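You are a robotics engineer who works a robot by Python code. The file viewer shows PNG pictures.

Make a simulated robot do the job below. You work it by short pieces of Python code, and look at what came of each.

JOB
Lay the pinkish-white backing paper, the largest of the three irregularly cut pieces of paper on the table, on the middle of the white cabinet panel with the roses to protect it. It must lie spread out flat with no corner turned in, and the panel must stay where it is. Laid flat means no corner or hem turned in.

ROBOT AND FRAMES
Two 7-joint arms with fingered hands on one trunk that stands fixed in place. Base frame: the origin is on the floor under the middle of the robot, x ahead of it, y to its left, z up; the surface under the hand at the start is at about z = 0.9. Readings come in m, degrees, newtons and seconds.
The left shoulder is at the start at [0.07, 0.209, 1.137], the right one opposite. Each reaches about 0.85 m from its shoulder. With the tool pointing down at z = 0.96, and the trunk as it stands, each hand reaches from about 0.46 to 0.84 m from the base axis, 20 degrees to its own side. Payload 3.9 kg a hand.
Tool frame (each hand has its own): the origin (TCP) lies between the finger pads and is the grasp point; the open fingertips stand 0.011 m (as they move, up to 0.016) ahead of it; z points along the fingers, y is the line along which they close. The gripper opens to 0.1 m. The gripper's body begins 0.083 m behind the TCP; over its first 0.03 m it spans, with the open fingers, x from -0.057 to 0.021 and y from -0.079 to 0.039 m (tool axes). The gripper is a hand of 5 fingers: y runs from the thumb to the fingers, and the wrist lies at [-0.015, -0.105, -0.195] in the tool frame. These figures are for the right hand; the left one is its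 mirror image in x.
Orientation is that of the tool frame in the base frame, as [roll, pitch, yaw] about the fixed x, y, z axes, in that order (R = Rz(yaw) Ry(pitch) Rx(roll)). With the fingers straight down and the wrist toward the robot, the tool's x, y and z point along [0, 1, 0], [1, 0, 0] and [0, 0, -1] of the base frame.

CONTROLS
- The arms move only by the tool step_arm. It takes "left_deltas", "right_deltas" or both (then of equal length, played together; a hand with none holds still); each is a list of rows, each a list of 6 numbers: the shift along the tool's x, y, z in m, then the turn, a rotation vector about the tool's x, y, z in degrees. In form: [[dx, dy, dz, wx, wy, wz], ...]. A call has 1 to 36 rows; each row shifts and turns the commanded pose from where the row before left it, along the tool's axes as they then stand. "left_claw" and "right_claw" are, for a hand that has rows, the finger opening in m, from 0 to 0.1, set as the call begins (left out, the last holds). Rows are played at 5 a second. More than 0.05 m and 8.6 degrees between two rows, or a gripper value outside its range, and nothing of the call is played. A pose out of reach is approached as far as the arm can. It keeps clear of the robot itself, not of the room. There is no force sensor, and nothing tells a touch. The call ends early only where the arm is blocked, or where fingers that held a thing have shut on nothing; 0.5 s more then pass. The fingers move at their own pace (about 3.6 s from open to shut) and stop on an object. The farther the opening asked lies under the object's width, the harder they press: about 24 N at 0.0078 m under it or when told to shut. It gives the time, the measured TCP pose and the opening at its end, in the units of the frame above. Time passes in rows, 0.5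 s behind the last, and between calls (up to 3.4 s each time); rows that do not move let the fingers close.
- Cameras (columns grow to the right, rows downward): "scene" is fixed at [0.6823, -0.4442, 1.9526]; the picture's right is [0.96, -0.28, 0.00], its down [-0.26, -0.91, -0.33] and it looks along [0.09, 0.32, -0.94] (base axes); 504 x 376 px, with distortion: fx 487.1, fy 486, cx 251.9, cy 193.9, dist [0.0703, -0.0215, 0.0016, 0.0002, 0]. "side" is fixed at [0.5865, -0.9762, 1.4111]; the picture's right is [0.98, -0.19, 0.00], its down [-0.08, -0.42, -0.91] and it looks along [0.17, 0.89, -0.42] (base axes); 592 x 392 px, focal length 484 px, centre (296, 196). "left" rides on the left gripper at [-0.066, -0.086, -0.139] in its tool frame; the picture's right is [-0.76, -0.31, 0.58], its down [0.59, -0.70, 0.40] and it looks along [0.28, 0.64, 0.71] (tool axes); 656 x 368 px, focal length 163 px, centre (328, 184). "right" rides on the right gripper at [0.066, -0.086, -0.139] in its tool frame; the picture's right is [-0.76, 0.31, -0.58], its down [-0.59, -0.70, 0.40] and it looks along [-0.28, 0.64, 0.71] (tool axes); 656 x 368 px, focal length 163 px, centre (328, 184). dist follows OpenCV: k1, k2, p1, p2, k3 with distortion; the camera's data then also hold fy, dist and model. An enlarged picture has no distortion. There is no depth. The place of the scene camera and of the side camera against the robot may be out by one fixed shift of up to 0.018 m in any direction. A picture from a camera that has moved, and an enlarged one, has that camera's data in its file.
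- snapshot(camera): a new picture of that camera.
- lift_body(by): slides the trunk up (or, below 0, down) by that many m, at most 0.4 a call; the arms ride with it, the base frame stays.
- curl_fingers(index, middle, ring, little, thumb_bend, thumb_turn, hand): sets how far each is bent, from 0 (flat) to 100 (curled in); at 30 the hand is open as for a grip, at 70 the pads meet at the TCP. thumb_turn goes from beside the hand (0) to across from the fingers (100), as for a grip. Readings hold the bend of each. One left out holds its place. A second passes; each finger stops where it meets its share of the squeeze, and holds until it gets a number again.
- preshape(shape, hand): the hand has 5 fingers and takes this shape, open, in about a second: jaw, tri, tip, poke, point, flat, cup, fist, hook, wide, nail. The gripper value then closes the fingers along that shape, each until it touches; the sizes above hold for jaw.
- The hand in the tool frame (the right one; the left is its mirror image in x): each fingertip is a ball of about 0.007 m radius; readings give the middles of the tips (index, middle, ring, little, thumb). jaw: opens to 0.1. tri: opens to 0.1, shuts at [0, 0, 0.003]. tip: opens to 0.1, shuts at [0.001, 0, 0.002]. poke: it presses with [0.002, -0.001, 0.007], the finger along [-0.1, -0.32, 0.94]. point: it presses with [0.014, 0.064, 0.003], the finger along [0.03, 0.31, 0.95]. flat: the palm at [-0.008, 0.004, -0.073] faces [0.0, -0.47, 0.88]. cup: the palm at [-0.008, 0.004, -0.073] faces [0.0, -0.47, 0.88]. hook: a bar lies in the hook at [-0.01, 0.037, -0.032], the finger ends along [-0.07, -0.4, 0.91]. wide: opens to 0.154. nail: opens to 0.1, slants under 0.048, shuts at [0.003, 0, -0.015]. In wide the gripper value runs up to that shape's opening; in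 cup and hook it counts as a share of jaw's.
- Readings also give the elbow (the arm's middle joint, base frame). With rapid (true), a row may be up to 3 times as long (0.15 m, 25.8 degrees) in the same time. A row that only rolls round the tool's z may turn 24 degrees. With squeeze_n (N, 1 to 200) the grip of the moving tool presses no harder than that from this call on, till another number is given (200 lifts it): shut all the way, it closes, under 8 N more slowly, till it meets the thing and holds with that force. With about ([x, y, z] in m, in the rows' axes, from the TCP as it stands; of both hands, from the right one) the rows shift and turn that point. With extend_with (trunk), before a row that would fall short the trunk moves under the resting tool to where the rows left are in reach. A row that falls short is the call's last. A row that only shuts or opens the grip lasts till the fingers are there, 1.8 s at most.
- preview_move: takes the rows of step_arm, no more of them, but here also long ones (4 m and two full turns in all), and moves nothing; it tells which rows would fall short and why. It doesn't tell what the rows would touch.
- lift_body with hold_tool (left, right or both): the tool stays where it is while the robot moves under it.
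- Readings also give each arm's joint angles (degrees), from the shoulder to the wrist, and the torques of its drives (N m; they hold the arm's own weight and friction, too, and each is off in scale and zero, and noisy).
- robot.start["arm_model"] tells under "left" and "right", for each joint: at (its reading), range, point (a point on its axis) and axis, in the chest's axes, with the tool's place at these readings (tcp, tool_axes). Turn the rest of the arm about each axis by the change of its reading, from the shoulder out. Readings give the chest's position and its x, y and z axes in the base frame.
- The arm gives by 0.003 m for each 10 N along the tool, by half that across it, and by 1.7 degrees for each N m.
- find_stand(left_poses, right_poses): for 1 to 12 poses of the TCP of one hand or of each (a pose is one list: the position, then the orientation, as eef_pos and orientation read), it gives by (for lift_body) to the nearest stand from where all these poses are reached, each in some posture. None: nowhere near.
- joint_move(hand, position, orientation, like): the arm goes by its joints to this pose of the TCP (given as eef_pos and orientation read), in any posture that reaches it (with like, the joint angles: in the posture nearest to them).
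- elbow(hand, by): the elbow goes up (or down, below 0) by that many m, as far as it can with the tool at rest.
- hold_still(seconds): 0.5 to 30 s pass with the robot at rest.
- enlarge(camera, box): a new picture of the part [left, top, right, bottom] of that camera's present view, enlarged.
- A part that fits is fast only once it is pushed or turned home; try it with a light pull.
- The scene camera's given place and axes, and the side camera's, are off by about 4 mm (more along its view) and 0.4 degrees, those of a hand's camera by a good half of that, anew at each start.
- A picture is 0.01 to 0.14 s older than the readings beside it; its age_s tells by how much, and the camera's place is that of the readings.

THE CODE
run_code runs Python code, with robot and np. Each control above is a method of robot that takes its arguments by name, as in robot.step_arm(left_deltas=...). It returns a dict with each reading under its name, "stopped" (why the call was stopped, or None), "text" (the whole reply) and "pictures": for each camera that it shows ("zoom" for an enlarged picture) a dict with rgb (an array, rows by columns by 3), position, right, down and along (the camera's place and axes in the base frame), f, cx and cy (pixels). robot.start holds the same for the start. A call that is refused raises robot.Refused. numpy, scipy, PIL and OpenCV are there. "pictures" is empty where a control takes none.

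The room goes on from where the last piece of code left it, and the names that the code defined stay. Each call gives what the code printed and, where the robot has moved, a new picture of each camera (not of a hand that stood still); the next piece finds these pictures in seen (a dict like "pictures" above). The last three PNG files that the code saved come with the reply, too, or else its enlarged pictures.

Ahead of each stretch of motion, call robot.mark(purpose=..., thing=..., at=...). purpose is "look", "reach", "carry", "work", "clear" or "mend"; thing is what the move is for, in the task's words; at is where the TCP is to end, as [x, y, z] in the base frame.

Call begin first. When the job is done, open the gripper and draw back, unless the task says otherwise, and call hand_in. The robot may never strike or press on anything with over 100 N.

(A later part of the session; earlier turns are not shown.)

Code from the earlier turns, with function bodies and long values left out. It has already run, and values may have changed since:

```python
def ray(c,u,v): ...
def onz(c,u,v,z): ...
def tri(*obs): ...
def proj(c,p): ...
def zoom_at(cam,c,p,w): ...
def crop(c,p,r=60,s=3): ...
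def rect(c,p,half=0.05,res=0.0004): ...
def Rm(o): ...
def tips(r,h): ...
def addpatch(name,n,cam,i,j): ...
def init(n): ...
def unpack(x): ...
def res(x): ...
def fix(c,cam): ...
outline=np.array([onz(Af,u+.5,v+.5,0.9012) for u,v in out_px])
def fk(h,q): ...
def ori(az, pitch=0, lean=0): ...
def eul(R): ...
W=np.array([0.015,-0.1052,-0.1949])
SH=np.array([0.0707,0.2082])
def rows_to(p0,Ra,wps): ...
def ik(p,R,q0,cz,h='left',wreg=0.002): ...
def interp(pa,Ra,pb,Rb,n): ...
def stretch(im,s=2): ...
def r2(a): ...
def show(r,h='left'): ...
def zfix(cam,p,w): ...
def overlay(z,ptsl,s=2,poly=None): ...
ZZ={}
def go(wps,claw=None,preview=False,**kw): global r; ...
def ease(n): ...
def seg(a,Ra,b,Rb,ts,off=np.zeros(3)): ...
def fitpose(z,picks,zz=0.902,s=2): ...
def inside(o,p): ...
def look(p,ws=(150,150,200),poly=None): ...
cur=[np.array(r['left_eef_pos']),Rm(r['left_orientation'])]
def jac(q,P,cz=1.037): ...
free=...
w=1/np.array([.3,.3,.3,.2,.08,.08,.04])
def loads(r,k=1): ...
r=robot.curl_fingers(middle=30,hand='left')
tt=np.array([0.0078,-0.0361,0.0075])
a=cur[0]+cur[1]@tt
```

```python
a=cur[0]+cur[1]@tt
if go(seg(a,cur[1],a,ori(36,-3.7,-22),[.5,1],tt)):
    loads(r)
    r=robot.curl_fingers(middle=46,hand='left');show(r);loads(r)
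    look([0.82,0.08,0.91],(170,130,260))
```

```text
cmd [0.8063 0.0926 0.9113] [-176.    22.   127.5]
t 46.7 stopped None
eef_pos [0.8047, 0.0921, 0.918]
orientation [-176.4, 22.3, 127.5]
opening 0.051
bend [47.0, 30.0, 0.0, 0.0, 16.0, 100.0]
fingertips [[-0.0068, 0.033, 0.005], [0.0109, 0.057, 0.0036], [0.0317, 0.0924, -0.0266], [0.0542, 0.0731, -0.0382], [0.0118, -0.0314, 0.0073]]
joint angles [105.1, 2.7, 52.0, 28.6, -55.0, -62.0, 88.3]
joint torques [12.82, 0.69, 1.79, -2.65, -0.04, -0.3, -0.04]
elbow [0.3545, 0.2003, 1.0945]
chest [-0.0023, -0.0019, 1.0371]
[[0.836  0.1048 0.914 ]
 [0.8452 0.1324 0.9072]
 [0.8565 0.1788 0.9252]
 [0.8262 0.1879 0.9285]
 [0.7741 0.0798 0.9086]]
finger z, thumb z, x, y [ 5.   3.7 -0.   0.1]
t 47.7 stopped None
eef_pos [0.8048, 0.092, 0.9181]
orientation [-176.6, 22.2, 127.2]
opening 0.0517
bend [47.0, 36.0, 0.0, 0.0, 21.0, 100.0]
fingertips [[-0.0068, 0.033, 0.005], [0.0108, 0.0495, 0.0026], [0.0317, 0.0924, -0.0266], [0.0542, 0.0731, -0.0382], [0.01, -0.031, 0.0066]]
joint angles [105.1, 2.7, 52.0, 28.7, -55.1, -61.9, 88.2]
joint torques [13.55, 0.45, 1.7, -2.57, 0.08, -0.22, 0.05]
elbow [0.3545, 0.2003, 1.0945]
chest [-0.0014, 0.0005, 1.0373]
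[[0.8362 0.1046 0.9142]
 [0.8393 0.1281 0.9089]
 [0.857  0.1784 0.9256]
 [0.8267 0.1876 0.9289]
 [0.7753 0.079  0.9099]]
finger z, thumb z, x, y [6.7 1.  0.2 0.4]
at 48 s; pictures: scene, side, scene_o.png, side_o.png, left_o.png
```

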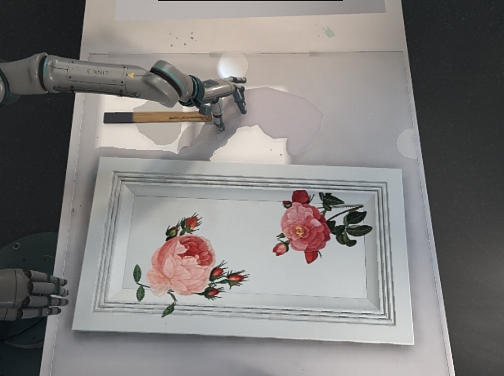

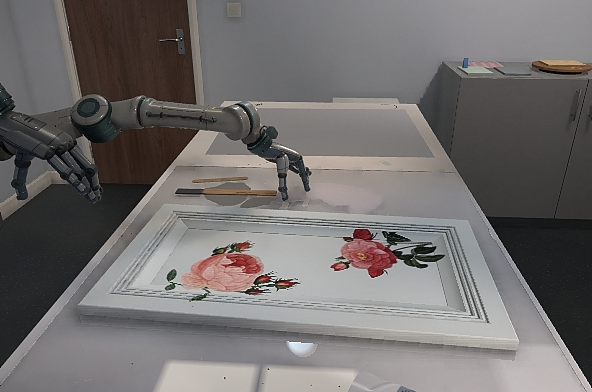

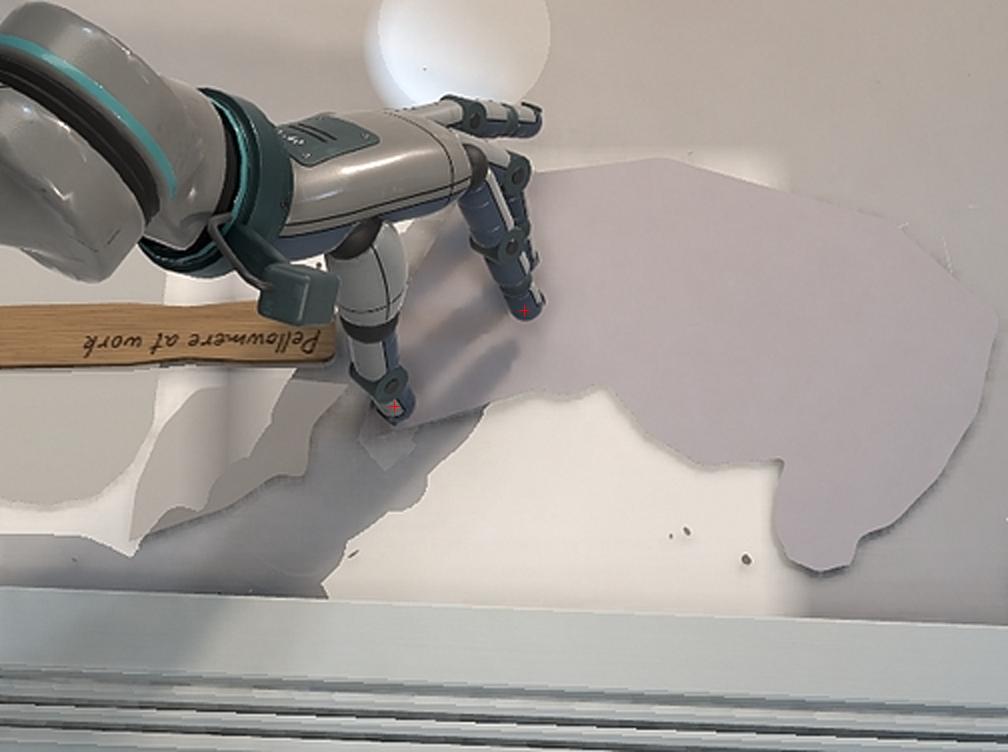

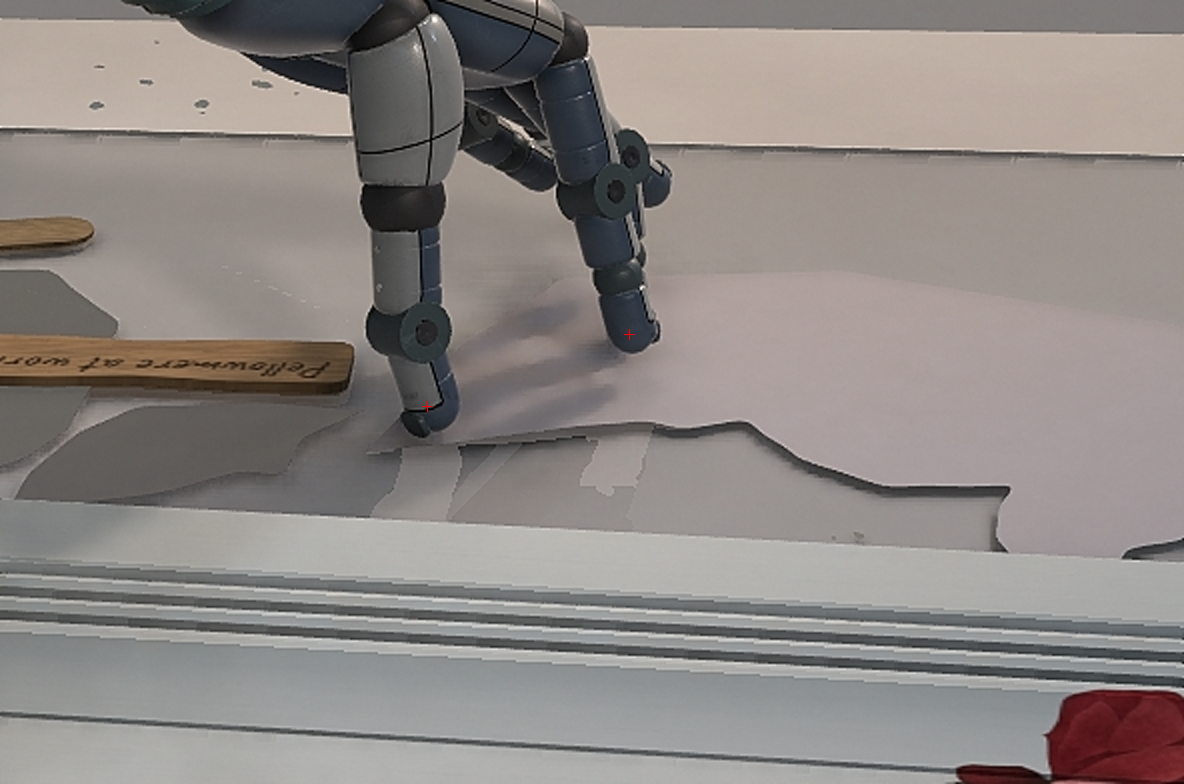

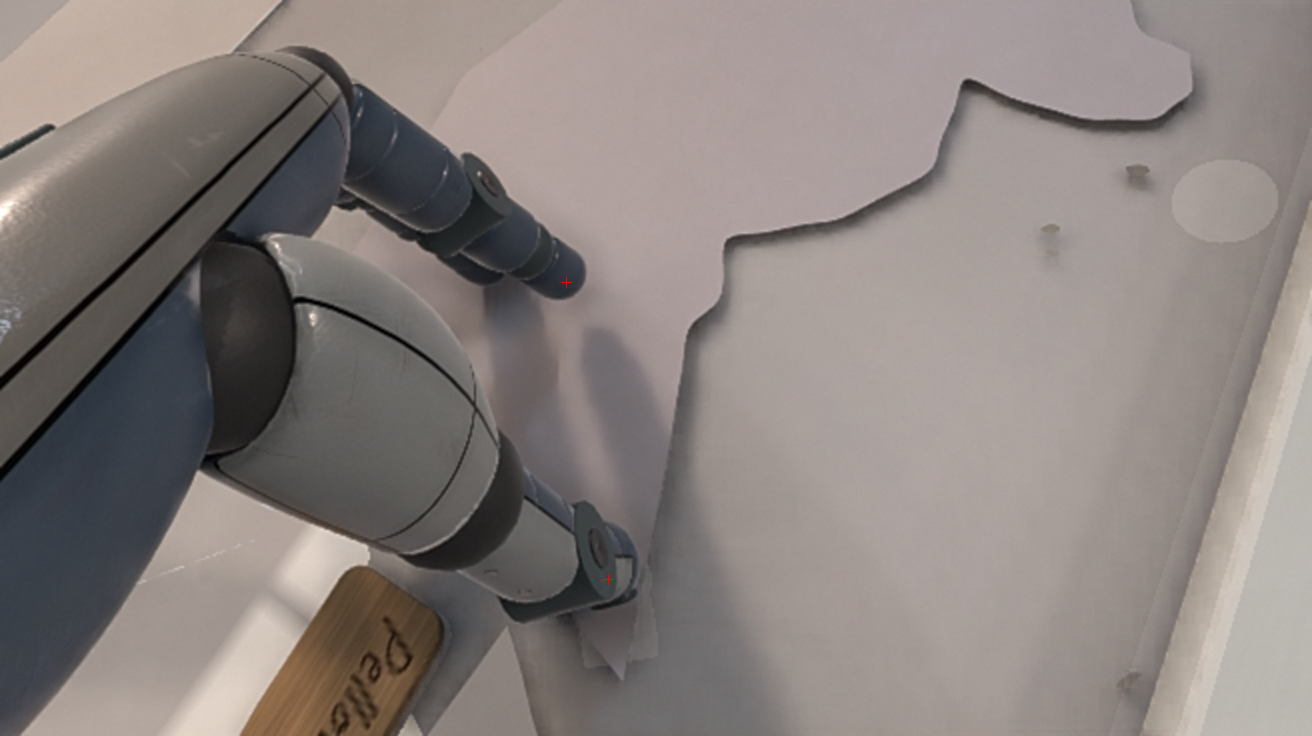

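```python
th,f=fitpose(ZZ['scene'],{8:(998,316),17:(784,461),20:(603,386),13:(853,564),5:(661,157)})
o3=np.c_[f(outline[:,:2]),np.full(len(outline),0.902)]
cr=onz(ZZ['left'],624/2,679/2,0.902);print('corner',cr)
az=27+th;u=np.array([np.cos(np.radians(az)),np.sin(np.radians(az)),0])
Rq=ori(az+3,-2.6,-25);t30=np.array([0,-0.0576,0.0025])
pq=cr+0.014*u-Rq@t30;pq[2]=0.924;print(pq,np.linalg.norm((pq+Rq@W)[:2]-SH))
robot.mark(purpose='mend',thing='pinkish-white backing paper (grip anew at its corner)',at=[float(pq[0]),float(pq[1]),0.907])
wps=[(cur[0]+[0,0,0.007],cur[1]),(cur[0]+[0,0,0.013],cur[1])]
wps+=seg(wps[-1][0],cur[1],pq,Rq,ease(3))
if go(wps):
    r=robot.curl_fingers(index=34,middle=0,thumb_bend=30,thumb_turn=100,hand='left');show(r)
    look([0.82,0.08,0.91],(0,130,260),o3)
```

```text
rot 4.11529633802816 centroid [0.9051 0.0837] corner [0.7585 0.0704] resid 0.0017694000852134933
corner [0.7602 0.0733 0.902 ]
[0.8193 0.1138 0.924 ] 0.6180982545770863
cmd [0.8193 0.1138 0.924 ] [-177.1   25.   125.3]
t 49.0 stopped None
eef_pos [0.8198, 0.1128, 0.9234]
orientation [-177.0, 24.8, 125.2]
opening 0.0517
bend [47.0, 38.0, 0.0, 0.0, 22.0, 100.0]
fingertips [[-0.0068, 0.033, 0.005], [0.0123, 0.0476, 0.0027], [0.0317, 0.0924, -0.0266], [0.0542, 0.0731, -0.0382], [0.01, -0.031, 0.0066]]
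joint angles [104.3, 5.0, 53.4, 26.7, -53.6, -58.4, 81.3]
joint torques [19.84, 1.01, 2.69, -4.49, -0.37, 0.6, 0.07]
elbow [0.3578, 0.2127, 1.0919]
chest [0.0, 0.0006, 1.038]
[[0.8517 0.1243 0.9202]
 [0.8533 0.1475 0.9135]
 [0.8745 0.1978 0.9298]
 [0.8444 0.208  0.9318]
 [0.7902 0.1005 0.9147]]
t 50.3 stopped None
eef_pos [0.8197, 0.113, 0.9237]
orientation [-177.1, 24.7, 125.3]
opening 0.0955
bend [34.0, 9.0, 0.0, 0.0, 11.0, 100.0]
fingertips [[-0.0062, 0.0511, 0.0003], [0.0113, 0.0911, -0.0135], [0.0317, 0.0924, -0.0266], [0.0542, 0.0731, -0.0382], [0.0002, -0.0591, 0.0028]]
joint angles [104.3, 5.0, 53.3, 26.7, -53.6, -58.3, 81.4]
joint torques [19.36, 0.28, 2.87, -4.96, -0.28, 0.52, -0.02]
elbow [0.3578, 0.2127, 1.0919]
chest [-0.0001, 0.0008, 1.038]
[[0.8653 0.1369 0.9237]
 [0.8864 0.1774 0.927 ]
 [0.8742 0.1981 0.9303]
 [0.8441 0.2082 0.9324]
 [0.7713 0.079  0.9238]]
at 50 s; pictures: scene, left, side, side_o.png, left_o.png
```

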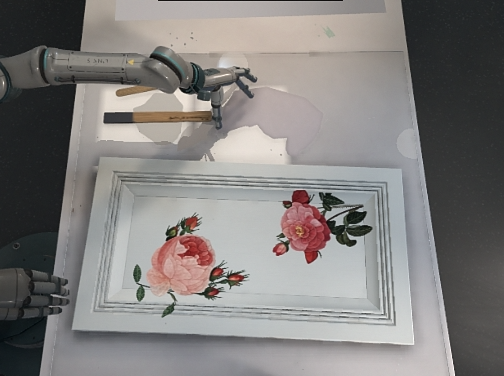

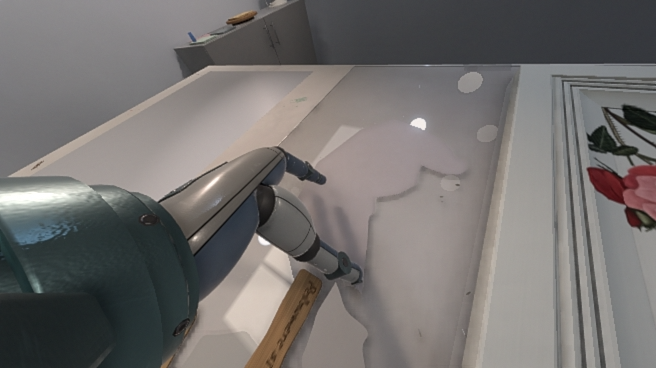

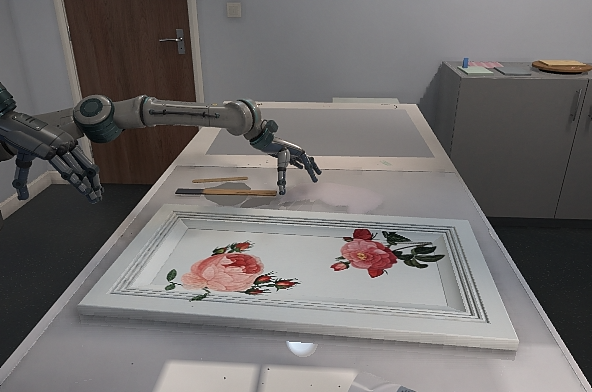

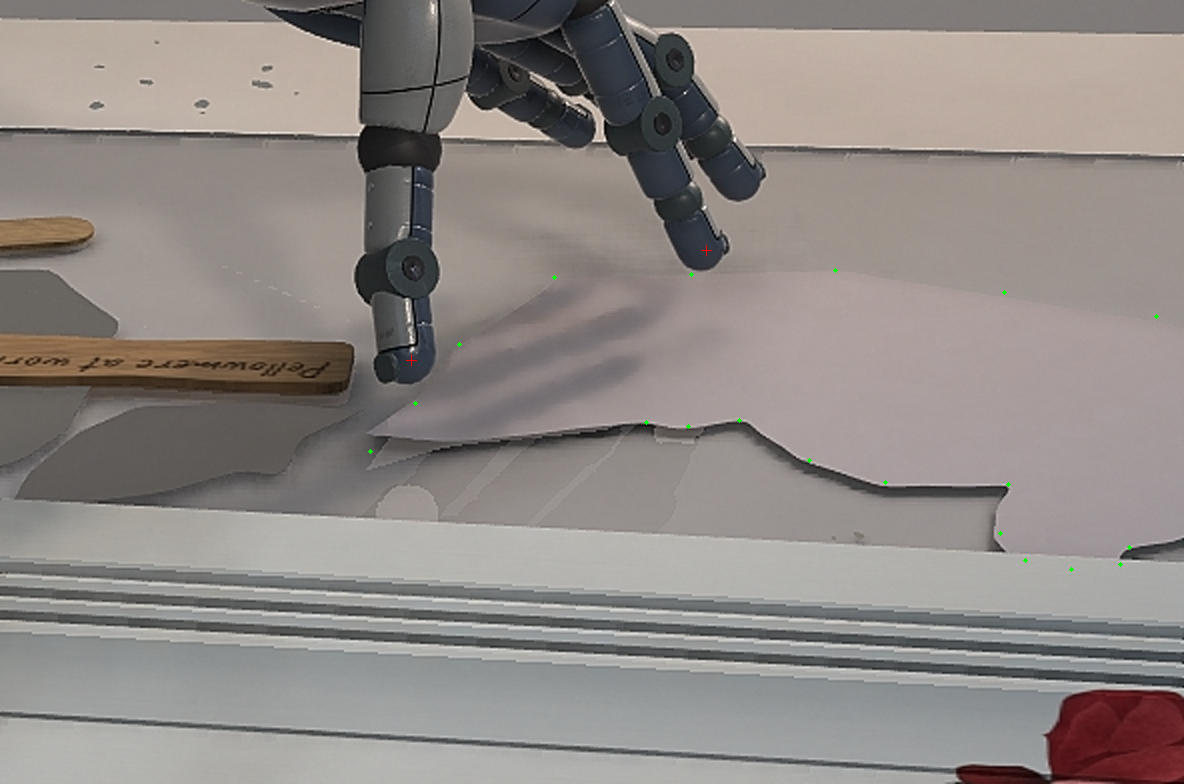

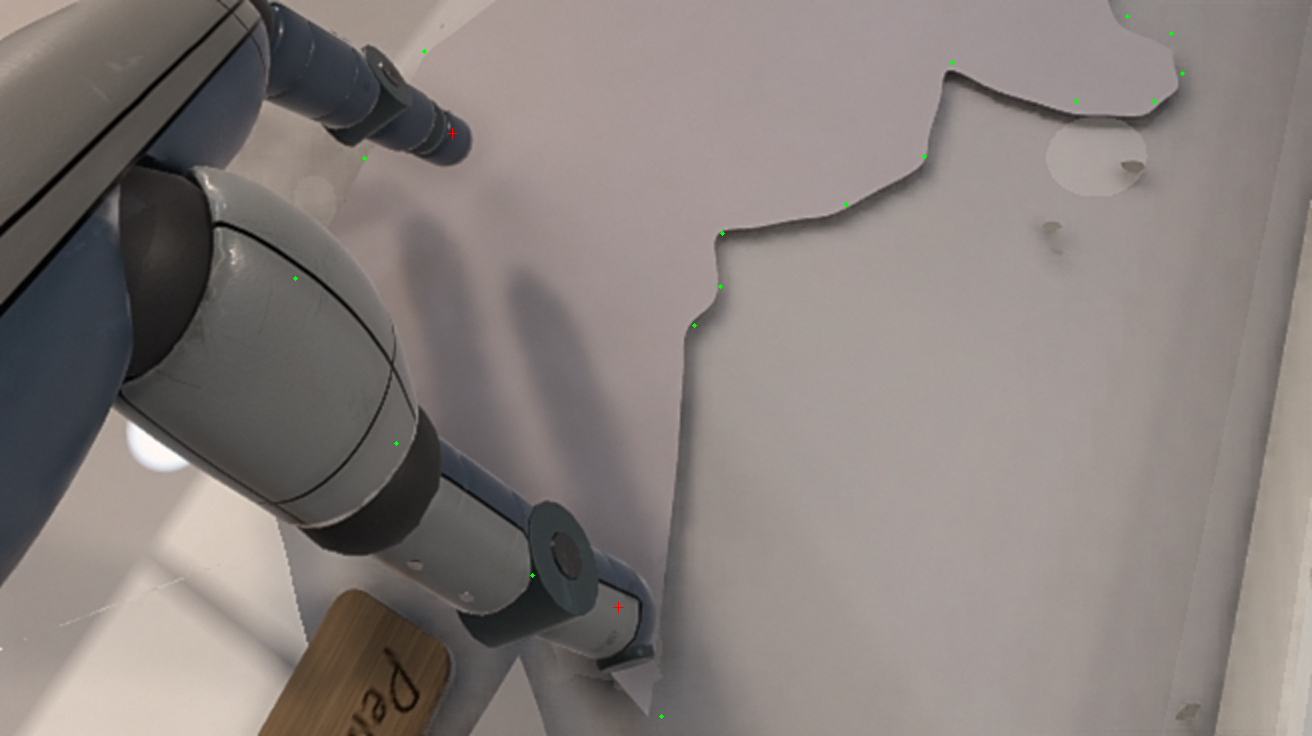

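```python
print('tip',tri((ZZ['side'],368/2,434/2),(ZZ['left'],649/2,716/2)))
Rq=ori(az+3,-2.8,-25)
if go(seg(cur[0],cur[1],[0.8183,0.1128,0.9045],Rq,ease(5))):
    loads(r,0)
    r=robot.curl_fingers(index=47,hand='left');show(r);loads(r,0)
    look([0.82,0.08,0.91],(0,130,260),o3)
```

```text
tip (array([0.7579, 0.0724, 0.9063]), [0.0001, 0.0001])
cmd [0.8183 0.1128 0.9045] [-176.9   25.   125.4]
t 51.6 stopped None
eef_pos [0.818, 0.1123, 0.9063]
orientation [-177.2, 24.9, 125.3]
opening 0.1002
bend [34.0, 0.0, 0.0, 0.0, 21.0, 100.0]
fingertips [[-0.0057, 0.0522, 0.0007], [0.0107, 0.1025, -0.022], [0.0317, 0.0924, -0.0266], [0.0542, 0.0731, -0.0382], [0.0006, -0.0629, 0.0036]]
joint angles [103.8, 5.7, 51.6, 29.0, -54.7, -55.6, 82.6]
joint torques [16.99, 0.18, 2.74, -3.63, -0.11, 0.08, -0.07]
elbow [0.3548, 0.2136, 1.0887]
chest [-0.0007, 0.0001, 1.0376]
[[0.8643 0.1371 0.9058]
 [0.8927 0.1858 0.9172]
 [0.8724 0.1974 0.913 ]
 [0.8423 0.2076 0.9148]
 [0.7664 0.0762 0.9056]]
finger z, thumb z, x, y [1.7 1.  1.8 1.1]
t 52.9 stopped None
eef_pos [0.818, 0.1133, 0.9098]
orientation [-177.6, 25.3, 125.4]
opening 0.0817
bend [48.0, 0.0, 0.0, 0.0, 19.0, 100.0]
fingertips [[-0.0033, 0.0333, 0.0038], [0.0107, 0.1025, -0.022], [0.0317, 0.0924, -0.0266], [0.0542, 0.0731, -0.0382], [0.0011, -0.0628, 0.0026]]
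joint angles [104.0, 5.7, 51.4, 29.1, -54.9, -55.0, 83.0]
joint torques [14.24, 0.7, 1.61, -2.82, -0.15, -0.32, -0.01]
elbow [0.358, 0.2103, 1.0912]
chest [-0.0017, 0.0001, 1.0368]
[[0.848  0.1282 0.9065]
 [0.8922 0.1872 0.9212]
 [0.8719 0.1987 0.9168]
 [0.8418 0.2087 0.9184]
 [0.7662 0.0777 0.9094]]
finger z, thumb z, x, y [ 7.1 -0.3 -0.   0.3]
at 53 s; pictures: scene, left, side, side_o.png, left_o.png
```

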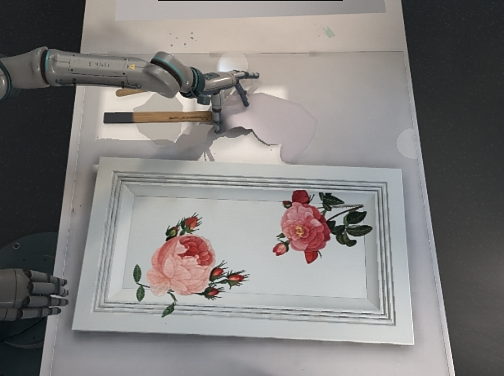

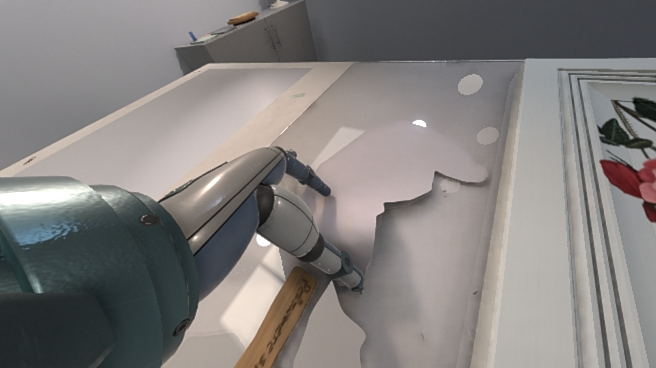

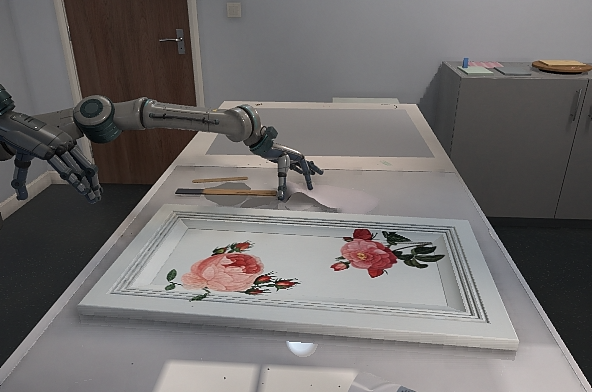

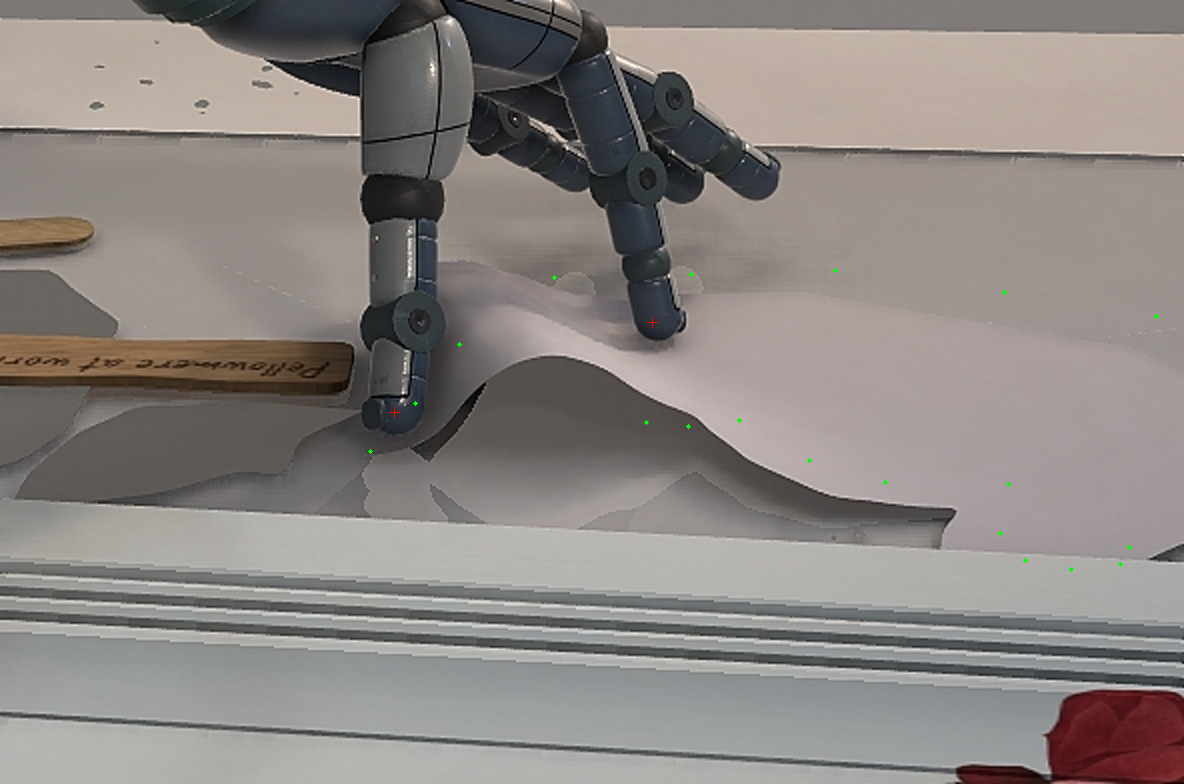

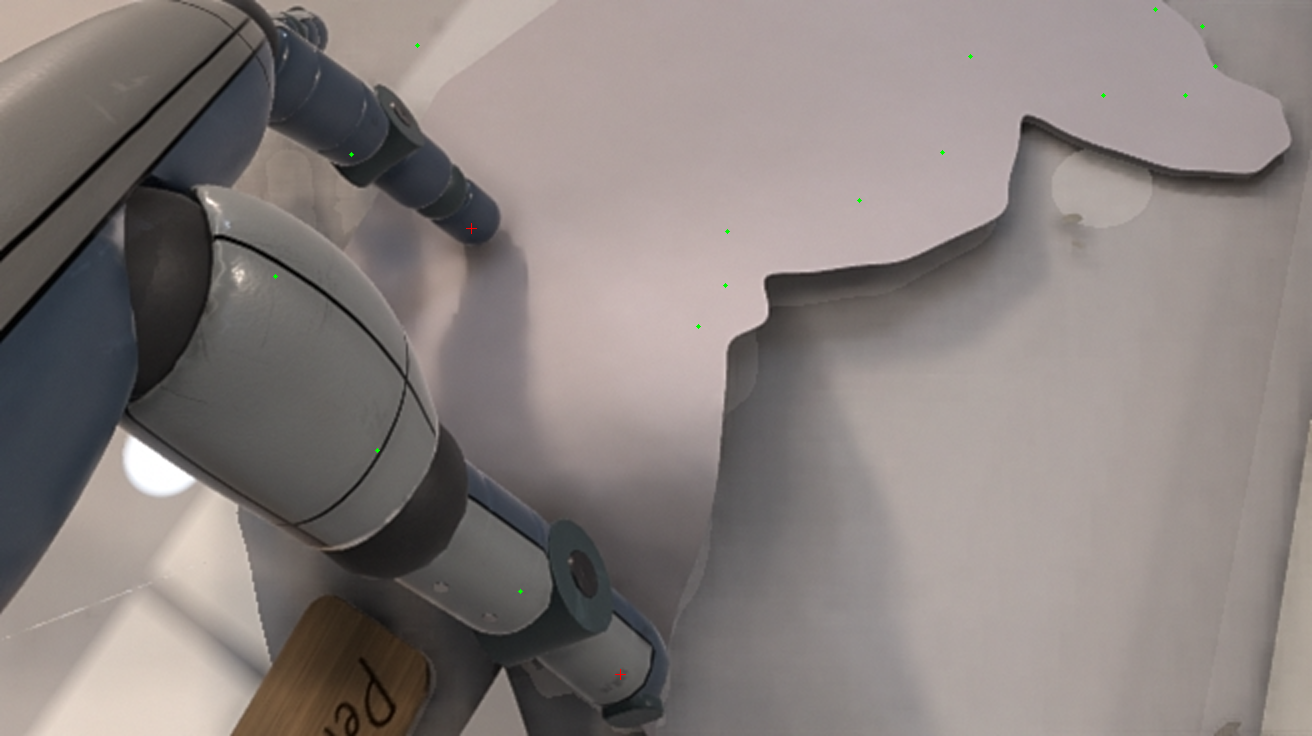

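```python
ti=np.array([-0.0033,0.0333,0.0038]);tt=np.array([0.0011,-0.0628,0.0026]);azq=az+3
a=cur[0]+cur[1]@ti
wps=seg(a,cur[1],a+[0,0,0.002],ori(azq,-0.6,-25),[.6,1,1],ti)
b=wps[-1][0]+wps[-1][1]@tt
wps+=seg(b,wps[-1][1],b+[0,0,0.002],ori(azq,4,-24),[.4,1],tt)
p,R=wps[-1];wps+=[(p+[0,0,0.008],R),(p+[0,0,0.02],R)]
wps+=seg(wps[-1][0],R,[0.775,0.085,0.945],ori(32,8,-12),ease(5))
robot.mark(purpose='reach',thing='pinkish-white backing paper (edge grip on its raised corner)',at=[0.77,0.08,0.912])
go(wps)
look([0.80,0.08,0.91],(170,130,260),o3)
```

```text
cmd [0.775 0.085 0.945] [171.8  11.9 120.3]
t 55.9 stopped None
eef_pos [0.7742, 0.0859, 0.944]
orientation [172.0, 12.1, 120.2]
opening 0.0778
bend [47.0, 0.0, 0.0, 0.0, 19.0, 100.0]
fingertips [[-0.0062, 0.0362, 0.0039], [0.0107, 0.1025, -0.022], [0.0317, 0.0924, -0.0266], [0.0542, 0.0731, -0.0382], [0.0067, -0.0562, 0.0039]]
joint angles [119.0, 4.5, 42.1, 52.1, -64.8, -61.1, 99.6]
joint torques [17.59, 0.68, 4.15, -6.52, -0.57, 0.02, 0.0]
elbow [0.332, 0.2116, 1.1585]
chest [-0.0003, -0.0003, 1.0384]
[[0.8086 0.0992 0.9464]
 [0.8502 0.151  0.977 ]
 [0.8304 0.164  0.9757]
 [0.8004 0.1741 0.9796]
 [0.7245 0.0617 0.9312]]
at 56 s; pictures: scene, left, side, scene_o.png, side_o.png, left_o.png
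```

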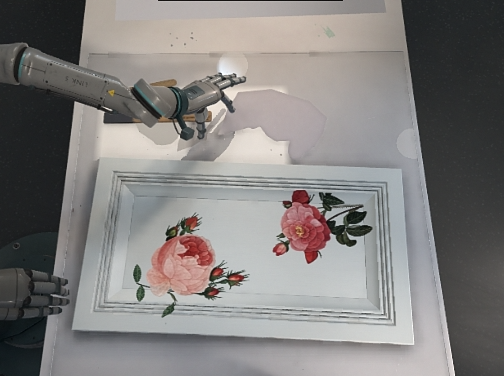

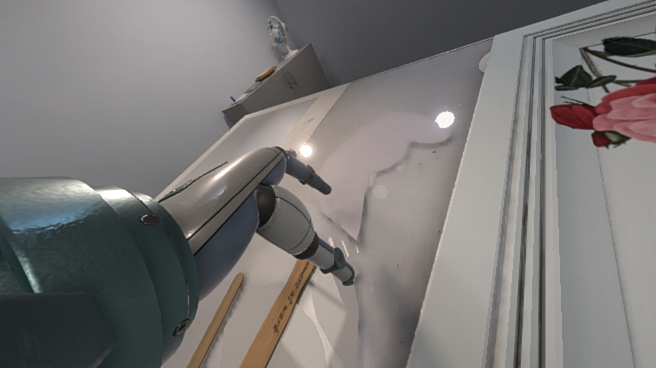

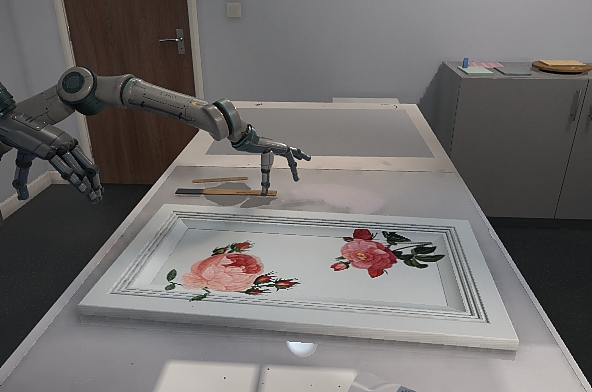

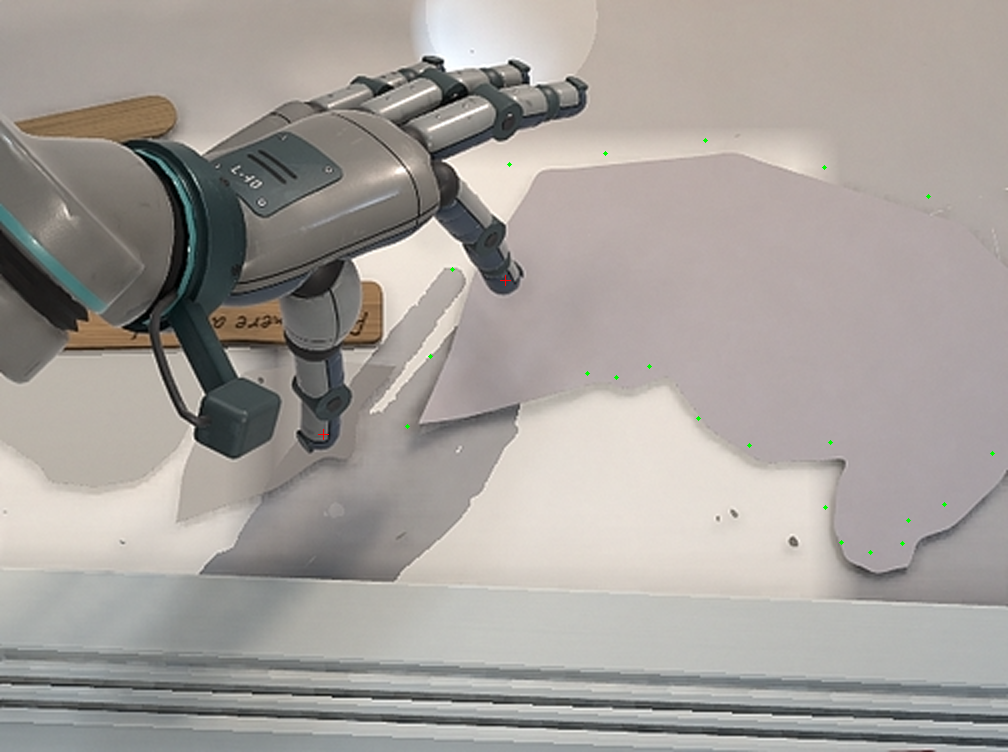

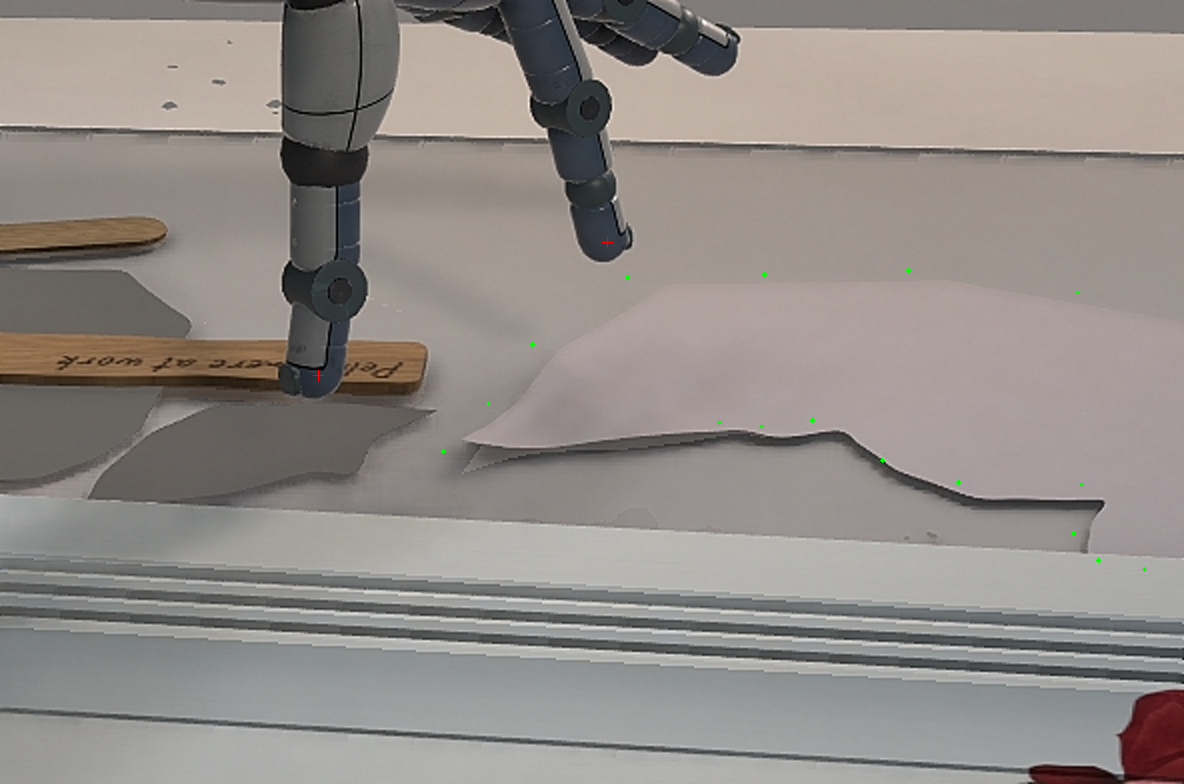

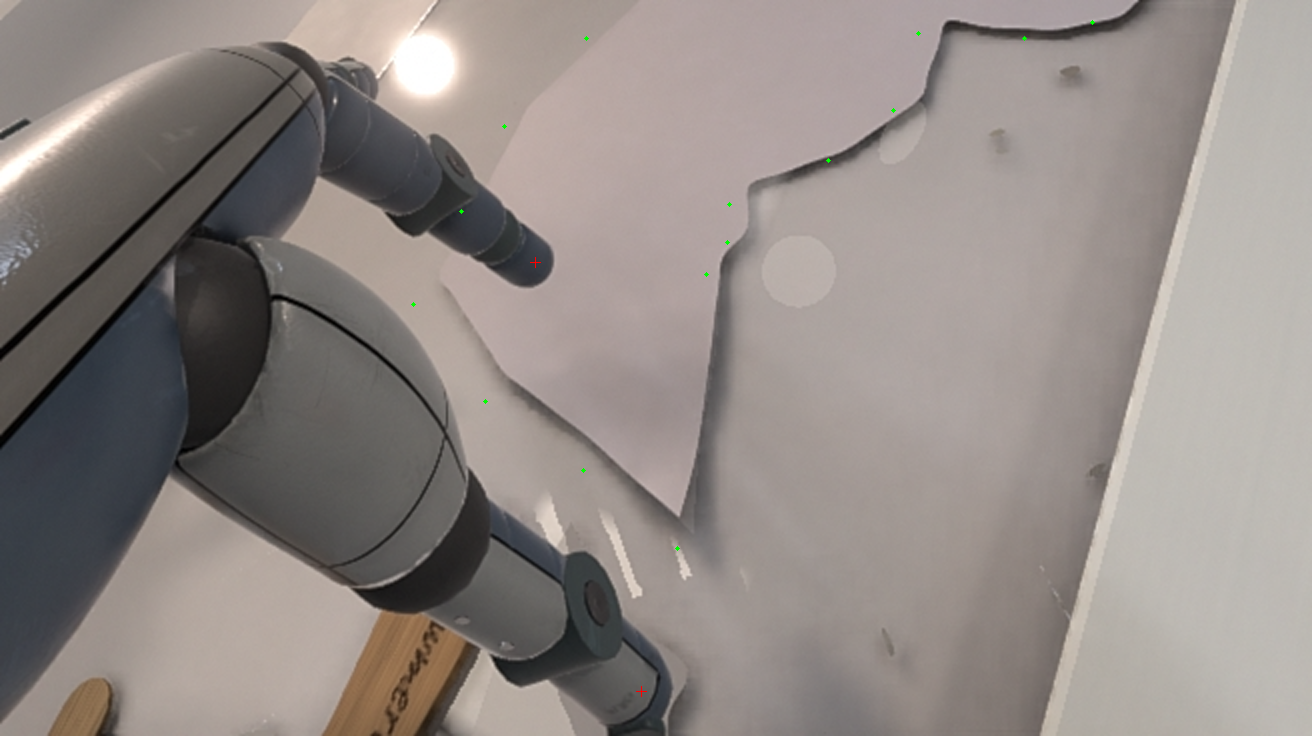

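```python
tp,e=tri((ZZ['side'],463/2,440/2),(ZZ['left'],680/2,517/2),(ZZ['scene'],419/2,424/2));print(tp,e)
tb,e=tri((ZZ['side'],315/2,370/2),(ZZ['scene'],321/2,432/2));print('thumb seen',tb,e,tips(r,'left')[4])
th,f=fitpose(ZZ['scene'],{3:(540,171),17:(846,460),20:(667,384),13:(906,568),5:(732,153)})
o4=np.c_[f(outline[:,:2]),np.full(len(outline),0.902)]
azq=30;u=np.array([np.cos(np.radians(22)),np.sin(np.radians(22)),0])
tt=np.array([0.0067,-0.0562,0.0039]);Rq=ori(azq,0,-19)
b=tp-0.012*u;b[2]=0.9082;print(b,b-Rq@tt,np.linalg.norm((b-Rq@tt+Rq@W)[:2]-SH))
a=cur[0]+cur[1]@tt
wps=seg(a,cur[1],b-0.008*u+[0,0,0.003],Rq,[.1,.3,.55,.8,1],tt)+seg(b-0.008*u+[0,0,0.003],Rq,b,Rq,[.7,1],tt)
go(wps);loads(r,0)
look([0.785,0.08,0.91],(84,100,200))
```

```text
[0.7635 0.0689 0.9059] [0.0002, 0.0009, 0.0006]
thumb seen [0.7237 0.062  0.9328] [0.0001, 0.0001] [0.7245 0.0617 0.9312]
rot 1.3170031171833838 centroid [0.9107 0.0742] corner [0.7635 0.068 ] resid 0.0021565587586262897
[0.7524 0.0644 0.9082] [0.8036 0.0881 0.9141] 0.6121494488203872
cmd [0.8036 0.0881 0.9141] [180.  19. 120.]
t 57.8 stopped None
eef_pos [0.8019, 0.0877, 0.9125]
orientation [-180.0, 19.1, 119.8]
opening 0.0785
bend [47.0, 0.0, 0.0, 0.0, 18.0, 100.0]
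fingertips [[-0.0062, 0.0362, 0.0039], [0.0107, 0.1025, -0.022], [0.0317, 0.0924, -0.0266], [0.0542, 0.0731, -0.0382], [0.0066, -0.0573, 0.0043]]
joint angles [107.4, 4.3, 49.6, 34.6, -56.5, -58.0, 83.5]
joint torques [19.45, 0.91, 3.06, -5.04, -0.48, 0.51, 0.09]
elbow [0.3517, 0.2073, 1.1043]
chest [-0.0002, -0.0005, 1.0384]
[[0.8369 0.0995 0.9108]
 [0.8822 0.1537 0.9298]
 [0.8629 0.1672 0.9273]
 [0.8337 0.1793 0.9309]
 [0.7498 0.0634 0.9063]]
finger z, thumb z, x, y [ 0.1 -0.  -0.4  0.3]
at 58 s; pictures: scene, left, side, scene_o.png, side_o.png, left_o.png
```

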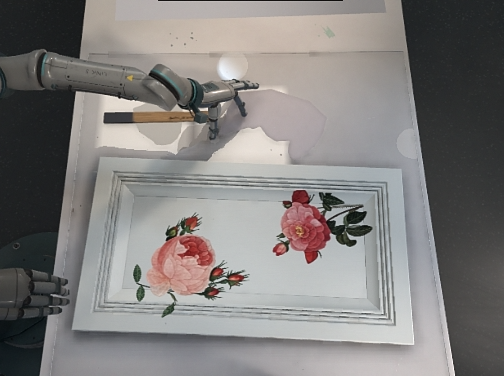

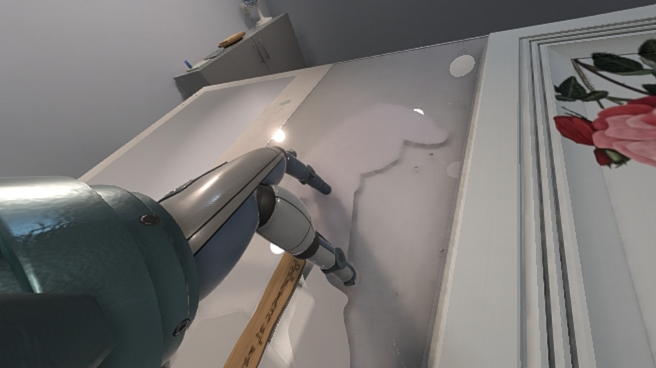

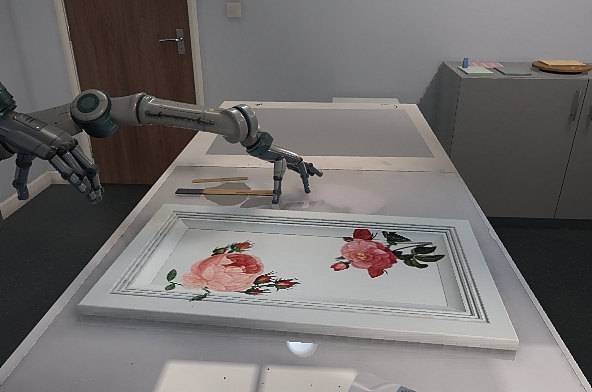

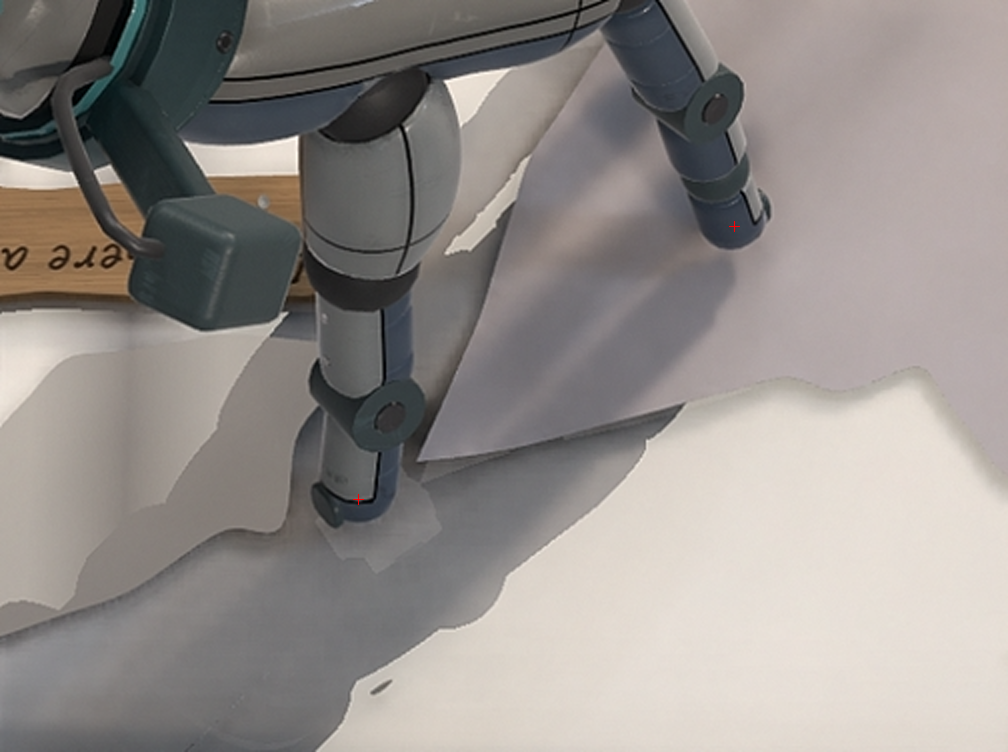

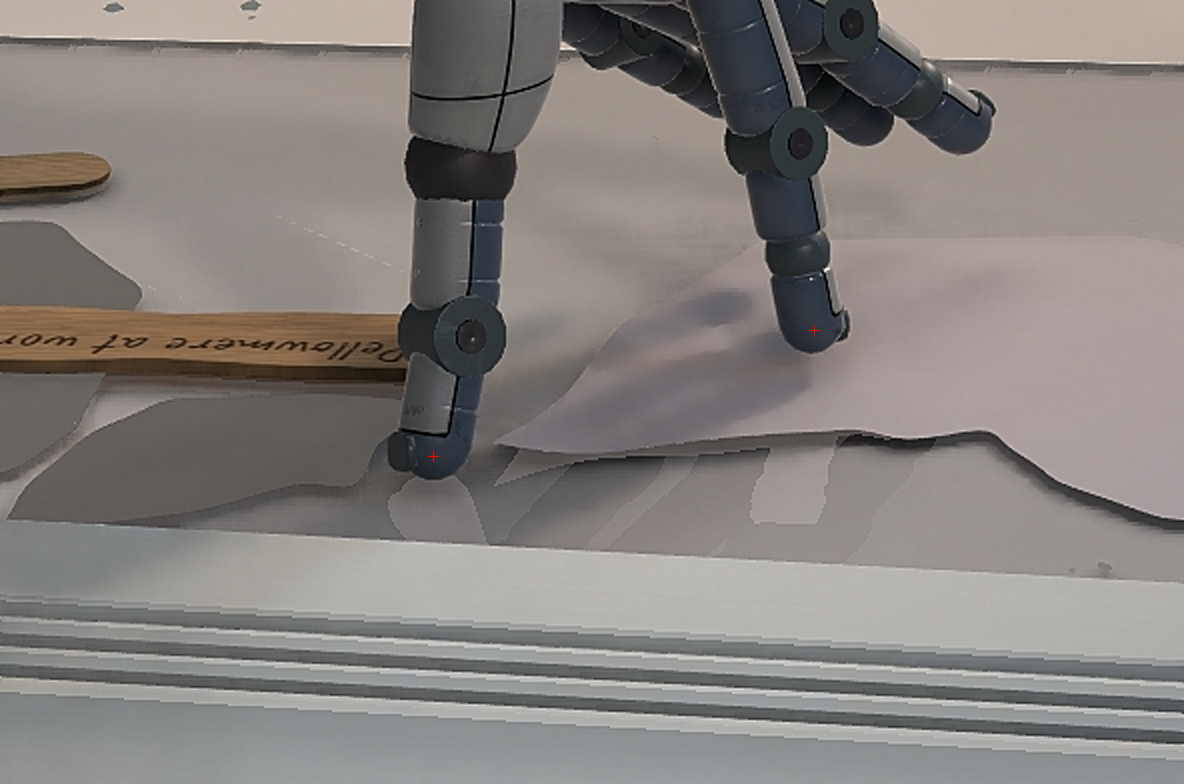

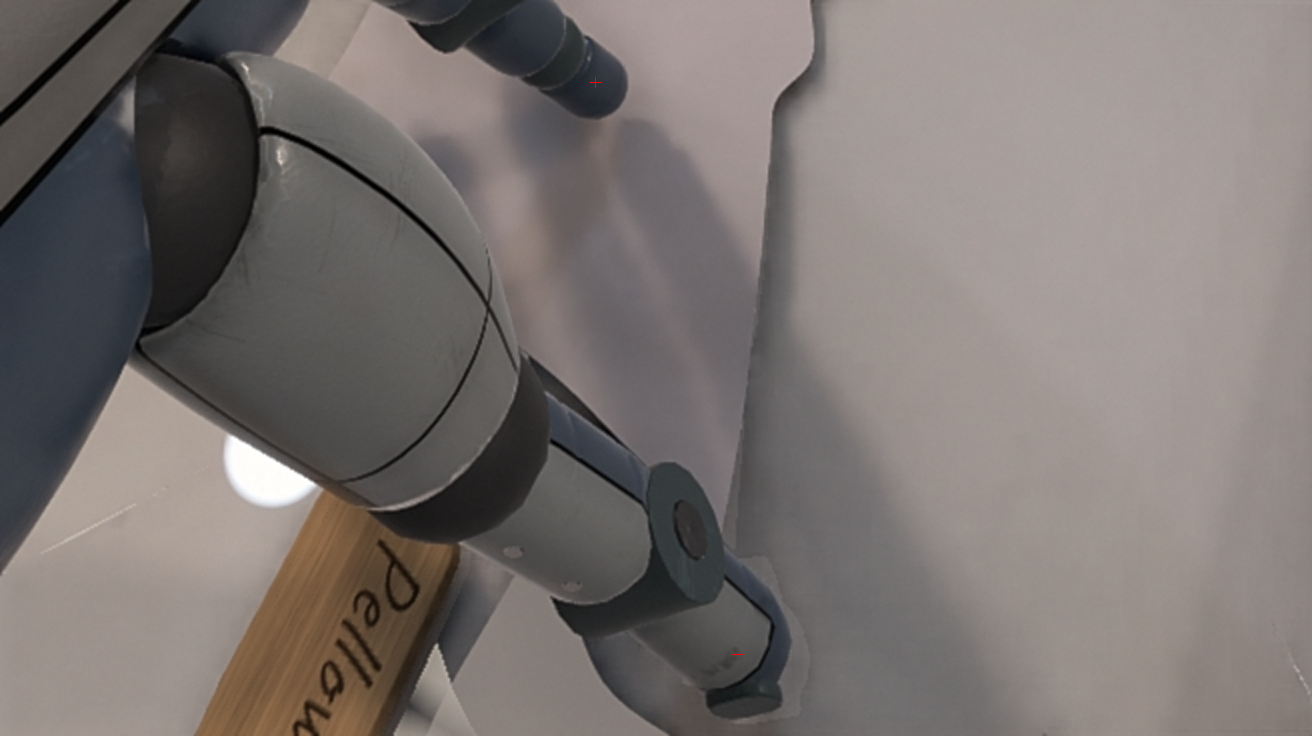

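```python
go(seg(cur[0],cur[1],cur[0]+0.0062*u+[0,0,0.0008],Rq,[.3,.75,1]))
r=robot.curl_fingers(thumb_bend=56,thumb_turn=100,hand='left');show(r);loads(r,0)
look([0.80,0.085,0.91],(84,100,200))
```

```text
cmd [0.8094 0.0904 0.9149] [180.  19. 120.]
t 58.9 stopped None
eef_pos [0.8084, 0.0894, 0.9157]
orientation [-179.8, 19.0, 119.8]
opening 0.0782
bend [47.0, 0.0, 0.0, 0.0, 18.0, 100.0]
fingertips [[-0.0062, 0.0362, 0.0039], [0.0107, 0.1025, -0.022], [0.0317, 0.0924, -0.0266], [0.0542, 0.0731, -0.0382], [0.0066, -0.0573, 0.0043]]
joint angles [105.3, 2.5, 50.7, 29.1, -55.1, -59.2, 80.5]
joint torques [19.55, 1.12, 2.56, -4.94, -0.43, 0.51, 0.07]
elbow [0.3529, 0.1978, 1.0944]
chest [-0.0004, -0.0006, 1.0384]
[[0.8434 0.1012 0.9139]
 [0.8889 0.1553 0.9327]
 [0.8695 0.1688 0.9302]
 [0.8403 0.181  0.9339]
 [0.7562 0.0652 0.9097]]
t 60.1 stopped None
eef_pos [0.8084, 0.0899, 0.9156]
orientation [-179.8, 19.0, 119.9]
opening 0.0702
bend [47.0, 0.0, 0.0, 0.0, 15.0, 100.0]
fingertips [[-0.0062, 0.0362, 0.0039], [0.0107, 0.1025, -0.022], [0.0317, 0.0924, -0.0266], [0.0542, 0.0731, -0.0382], [0.0034, -0.0492, 0.0061]]
joint angles [105.3, 2.6, 50.7, 29.3, -55.2, -59.2, 80.5]
joint torques [18.95, 0.67, 2.97, -5.37, -0.38, 0.47, 0.04]
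elbow [0.3566, 0.195, 1.0945]
chest [-0.0003, -0.0005, 1.0384]
[[0.8433 0.1017 0.9138]
 [0.8888 0.1559 0.9326]
 [0.8694 0.1694 0.9301]
 [0.8402 0.1815 0.9338]
 [0.7651 0.0665 0.9089]]
finger z, thumb z, x, y [ 0.5 -0.2 -0.3  0.3]
at 60 s; pictures: scene, left, side, scene_o.png, side_o.png, left_o.png
```

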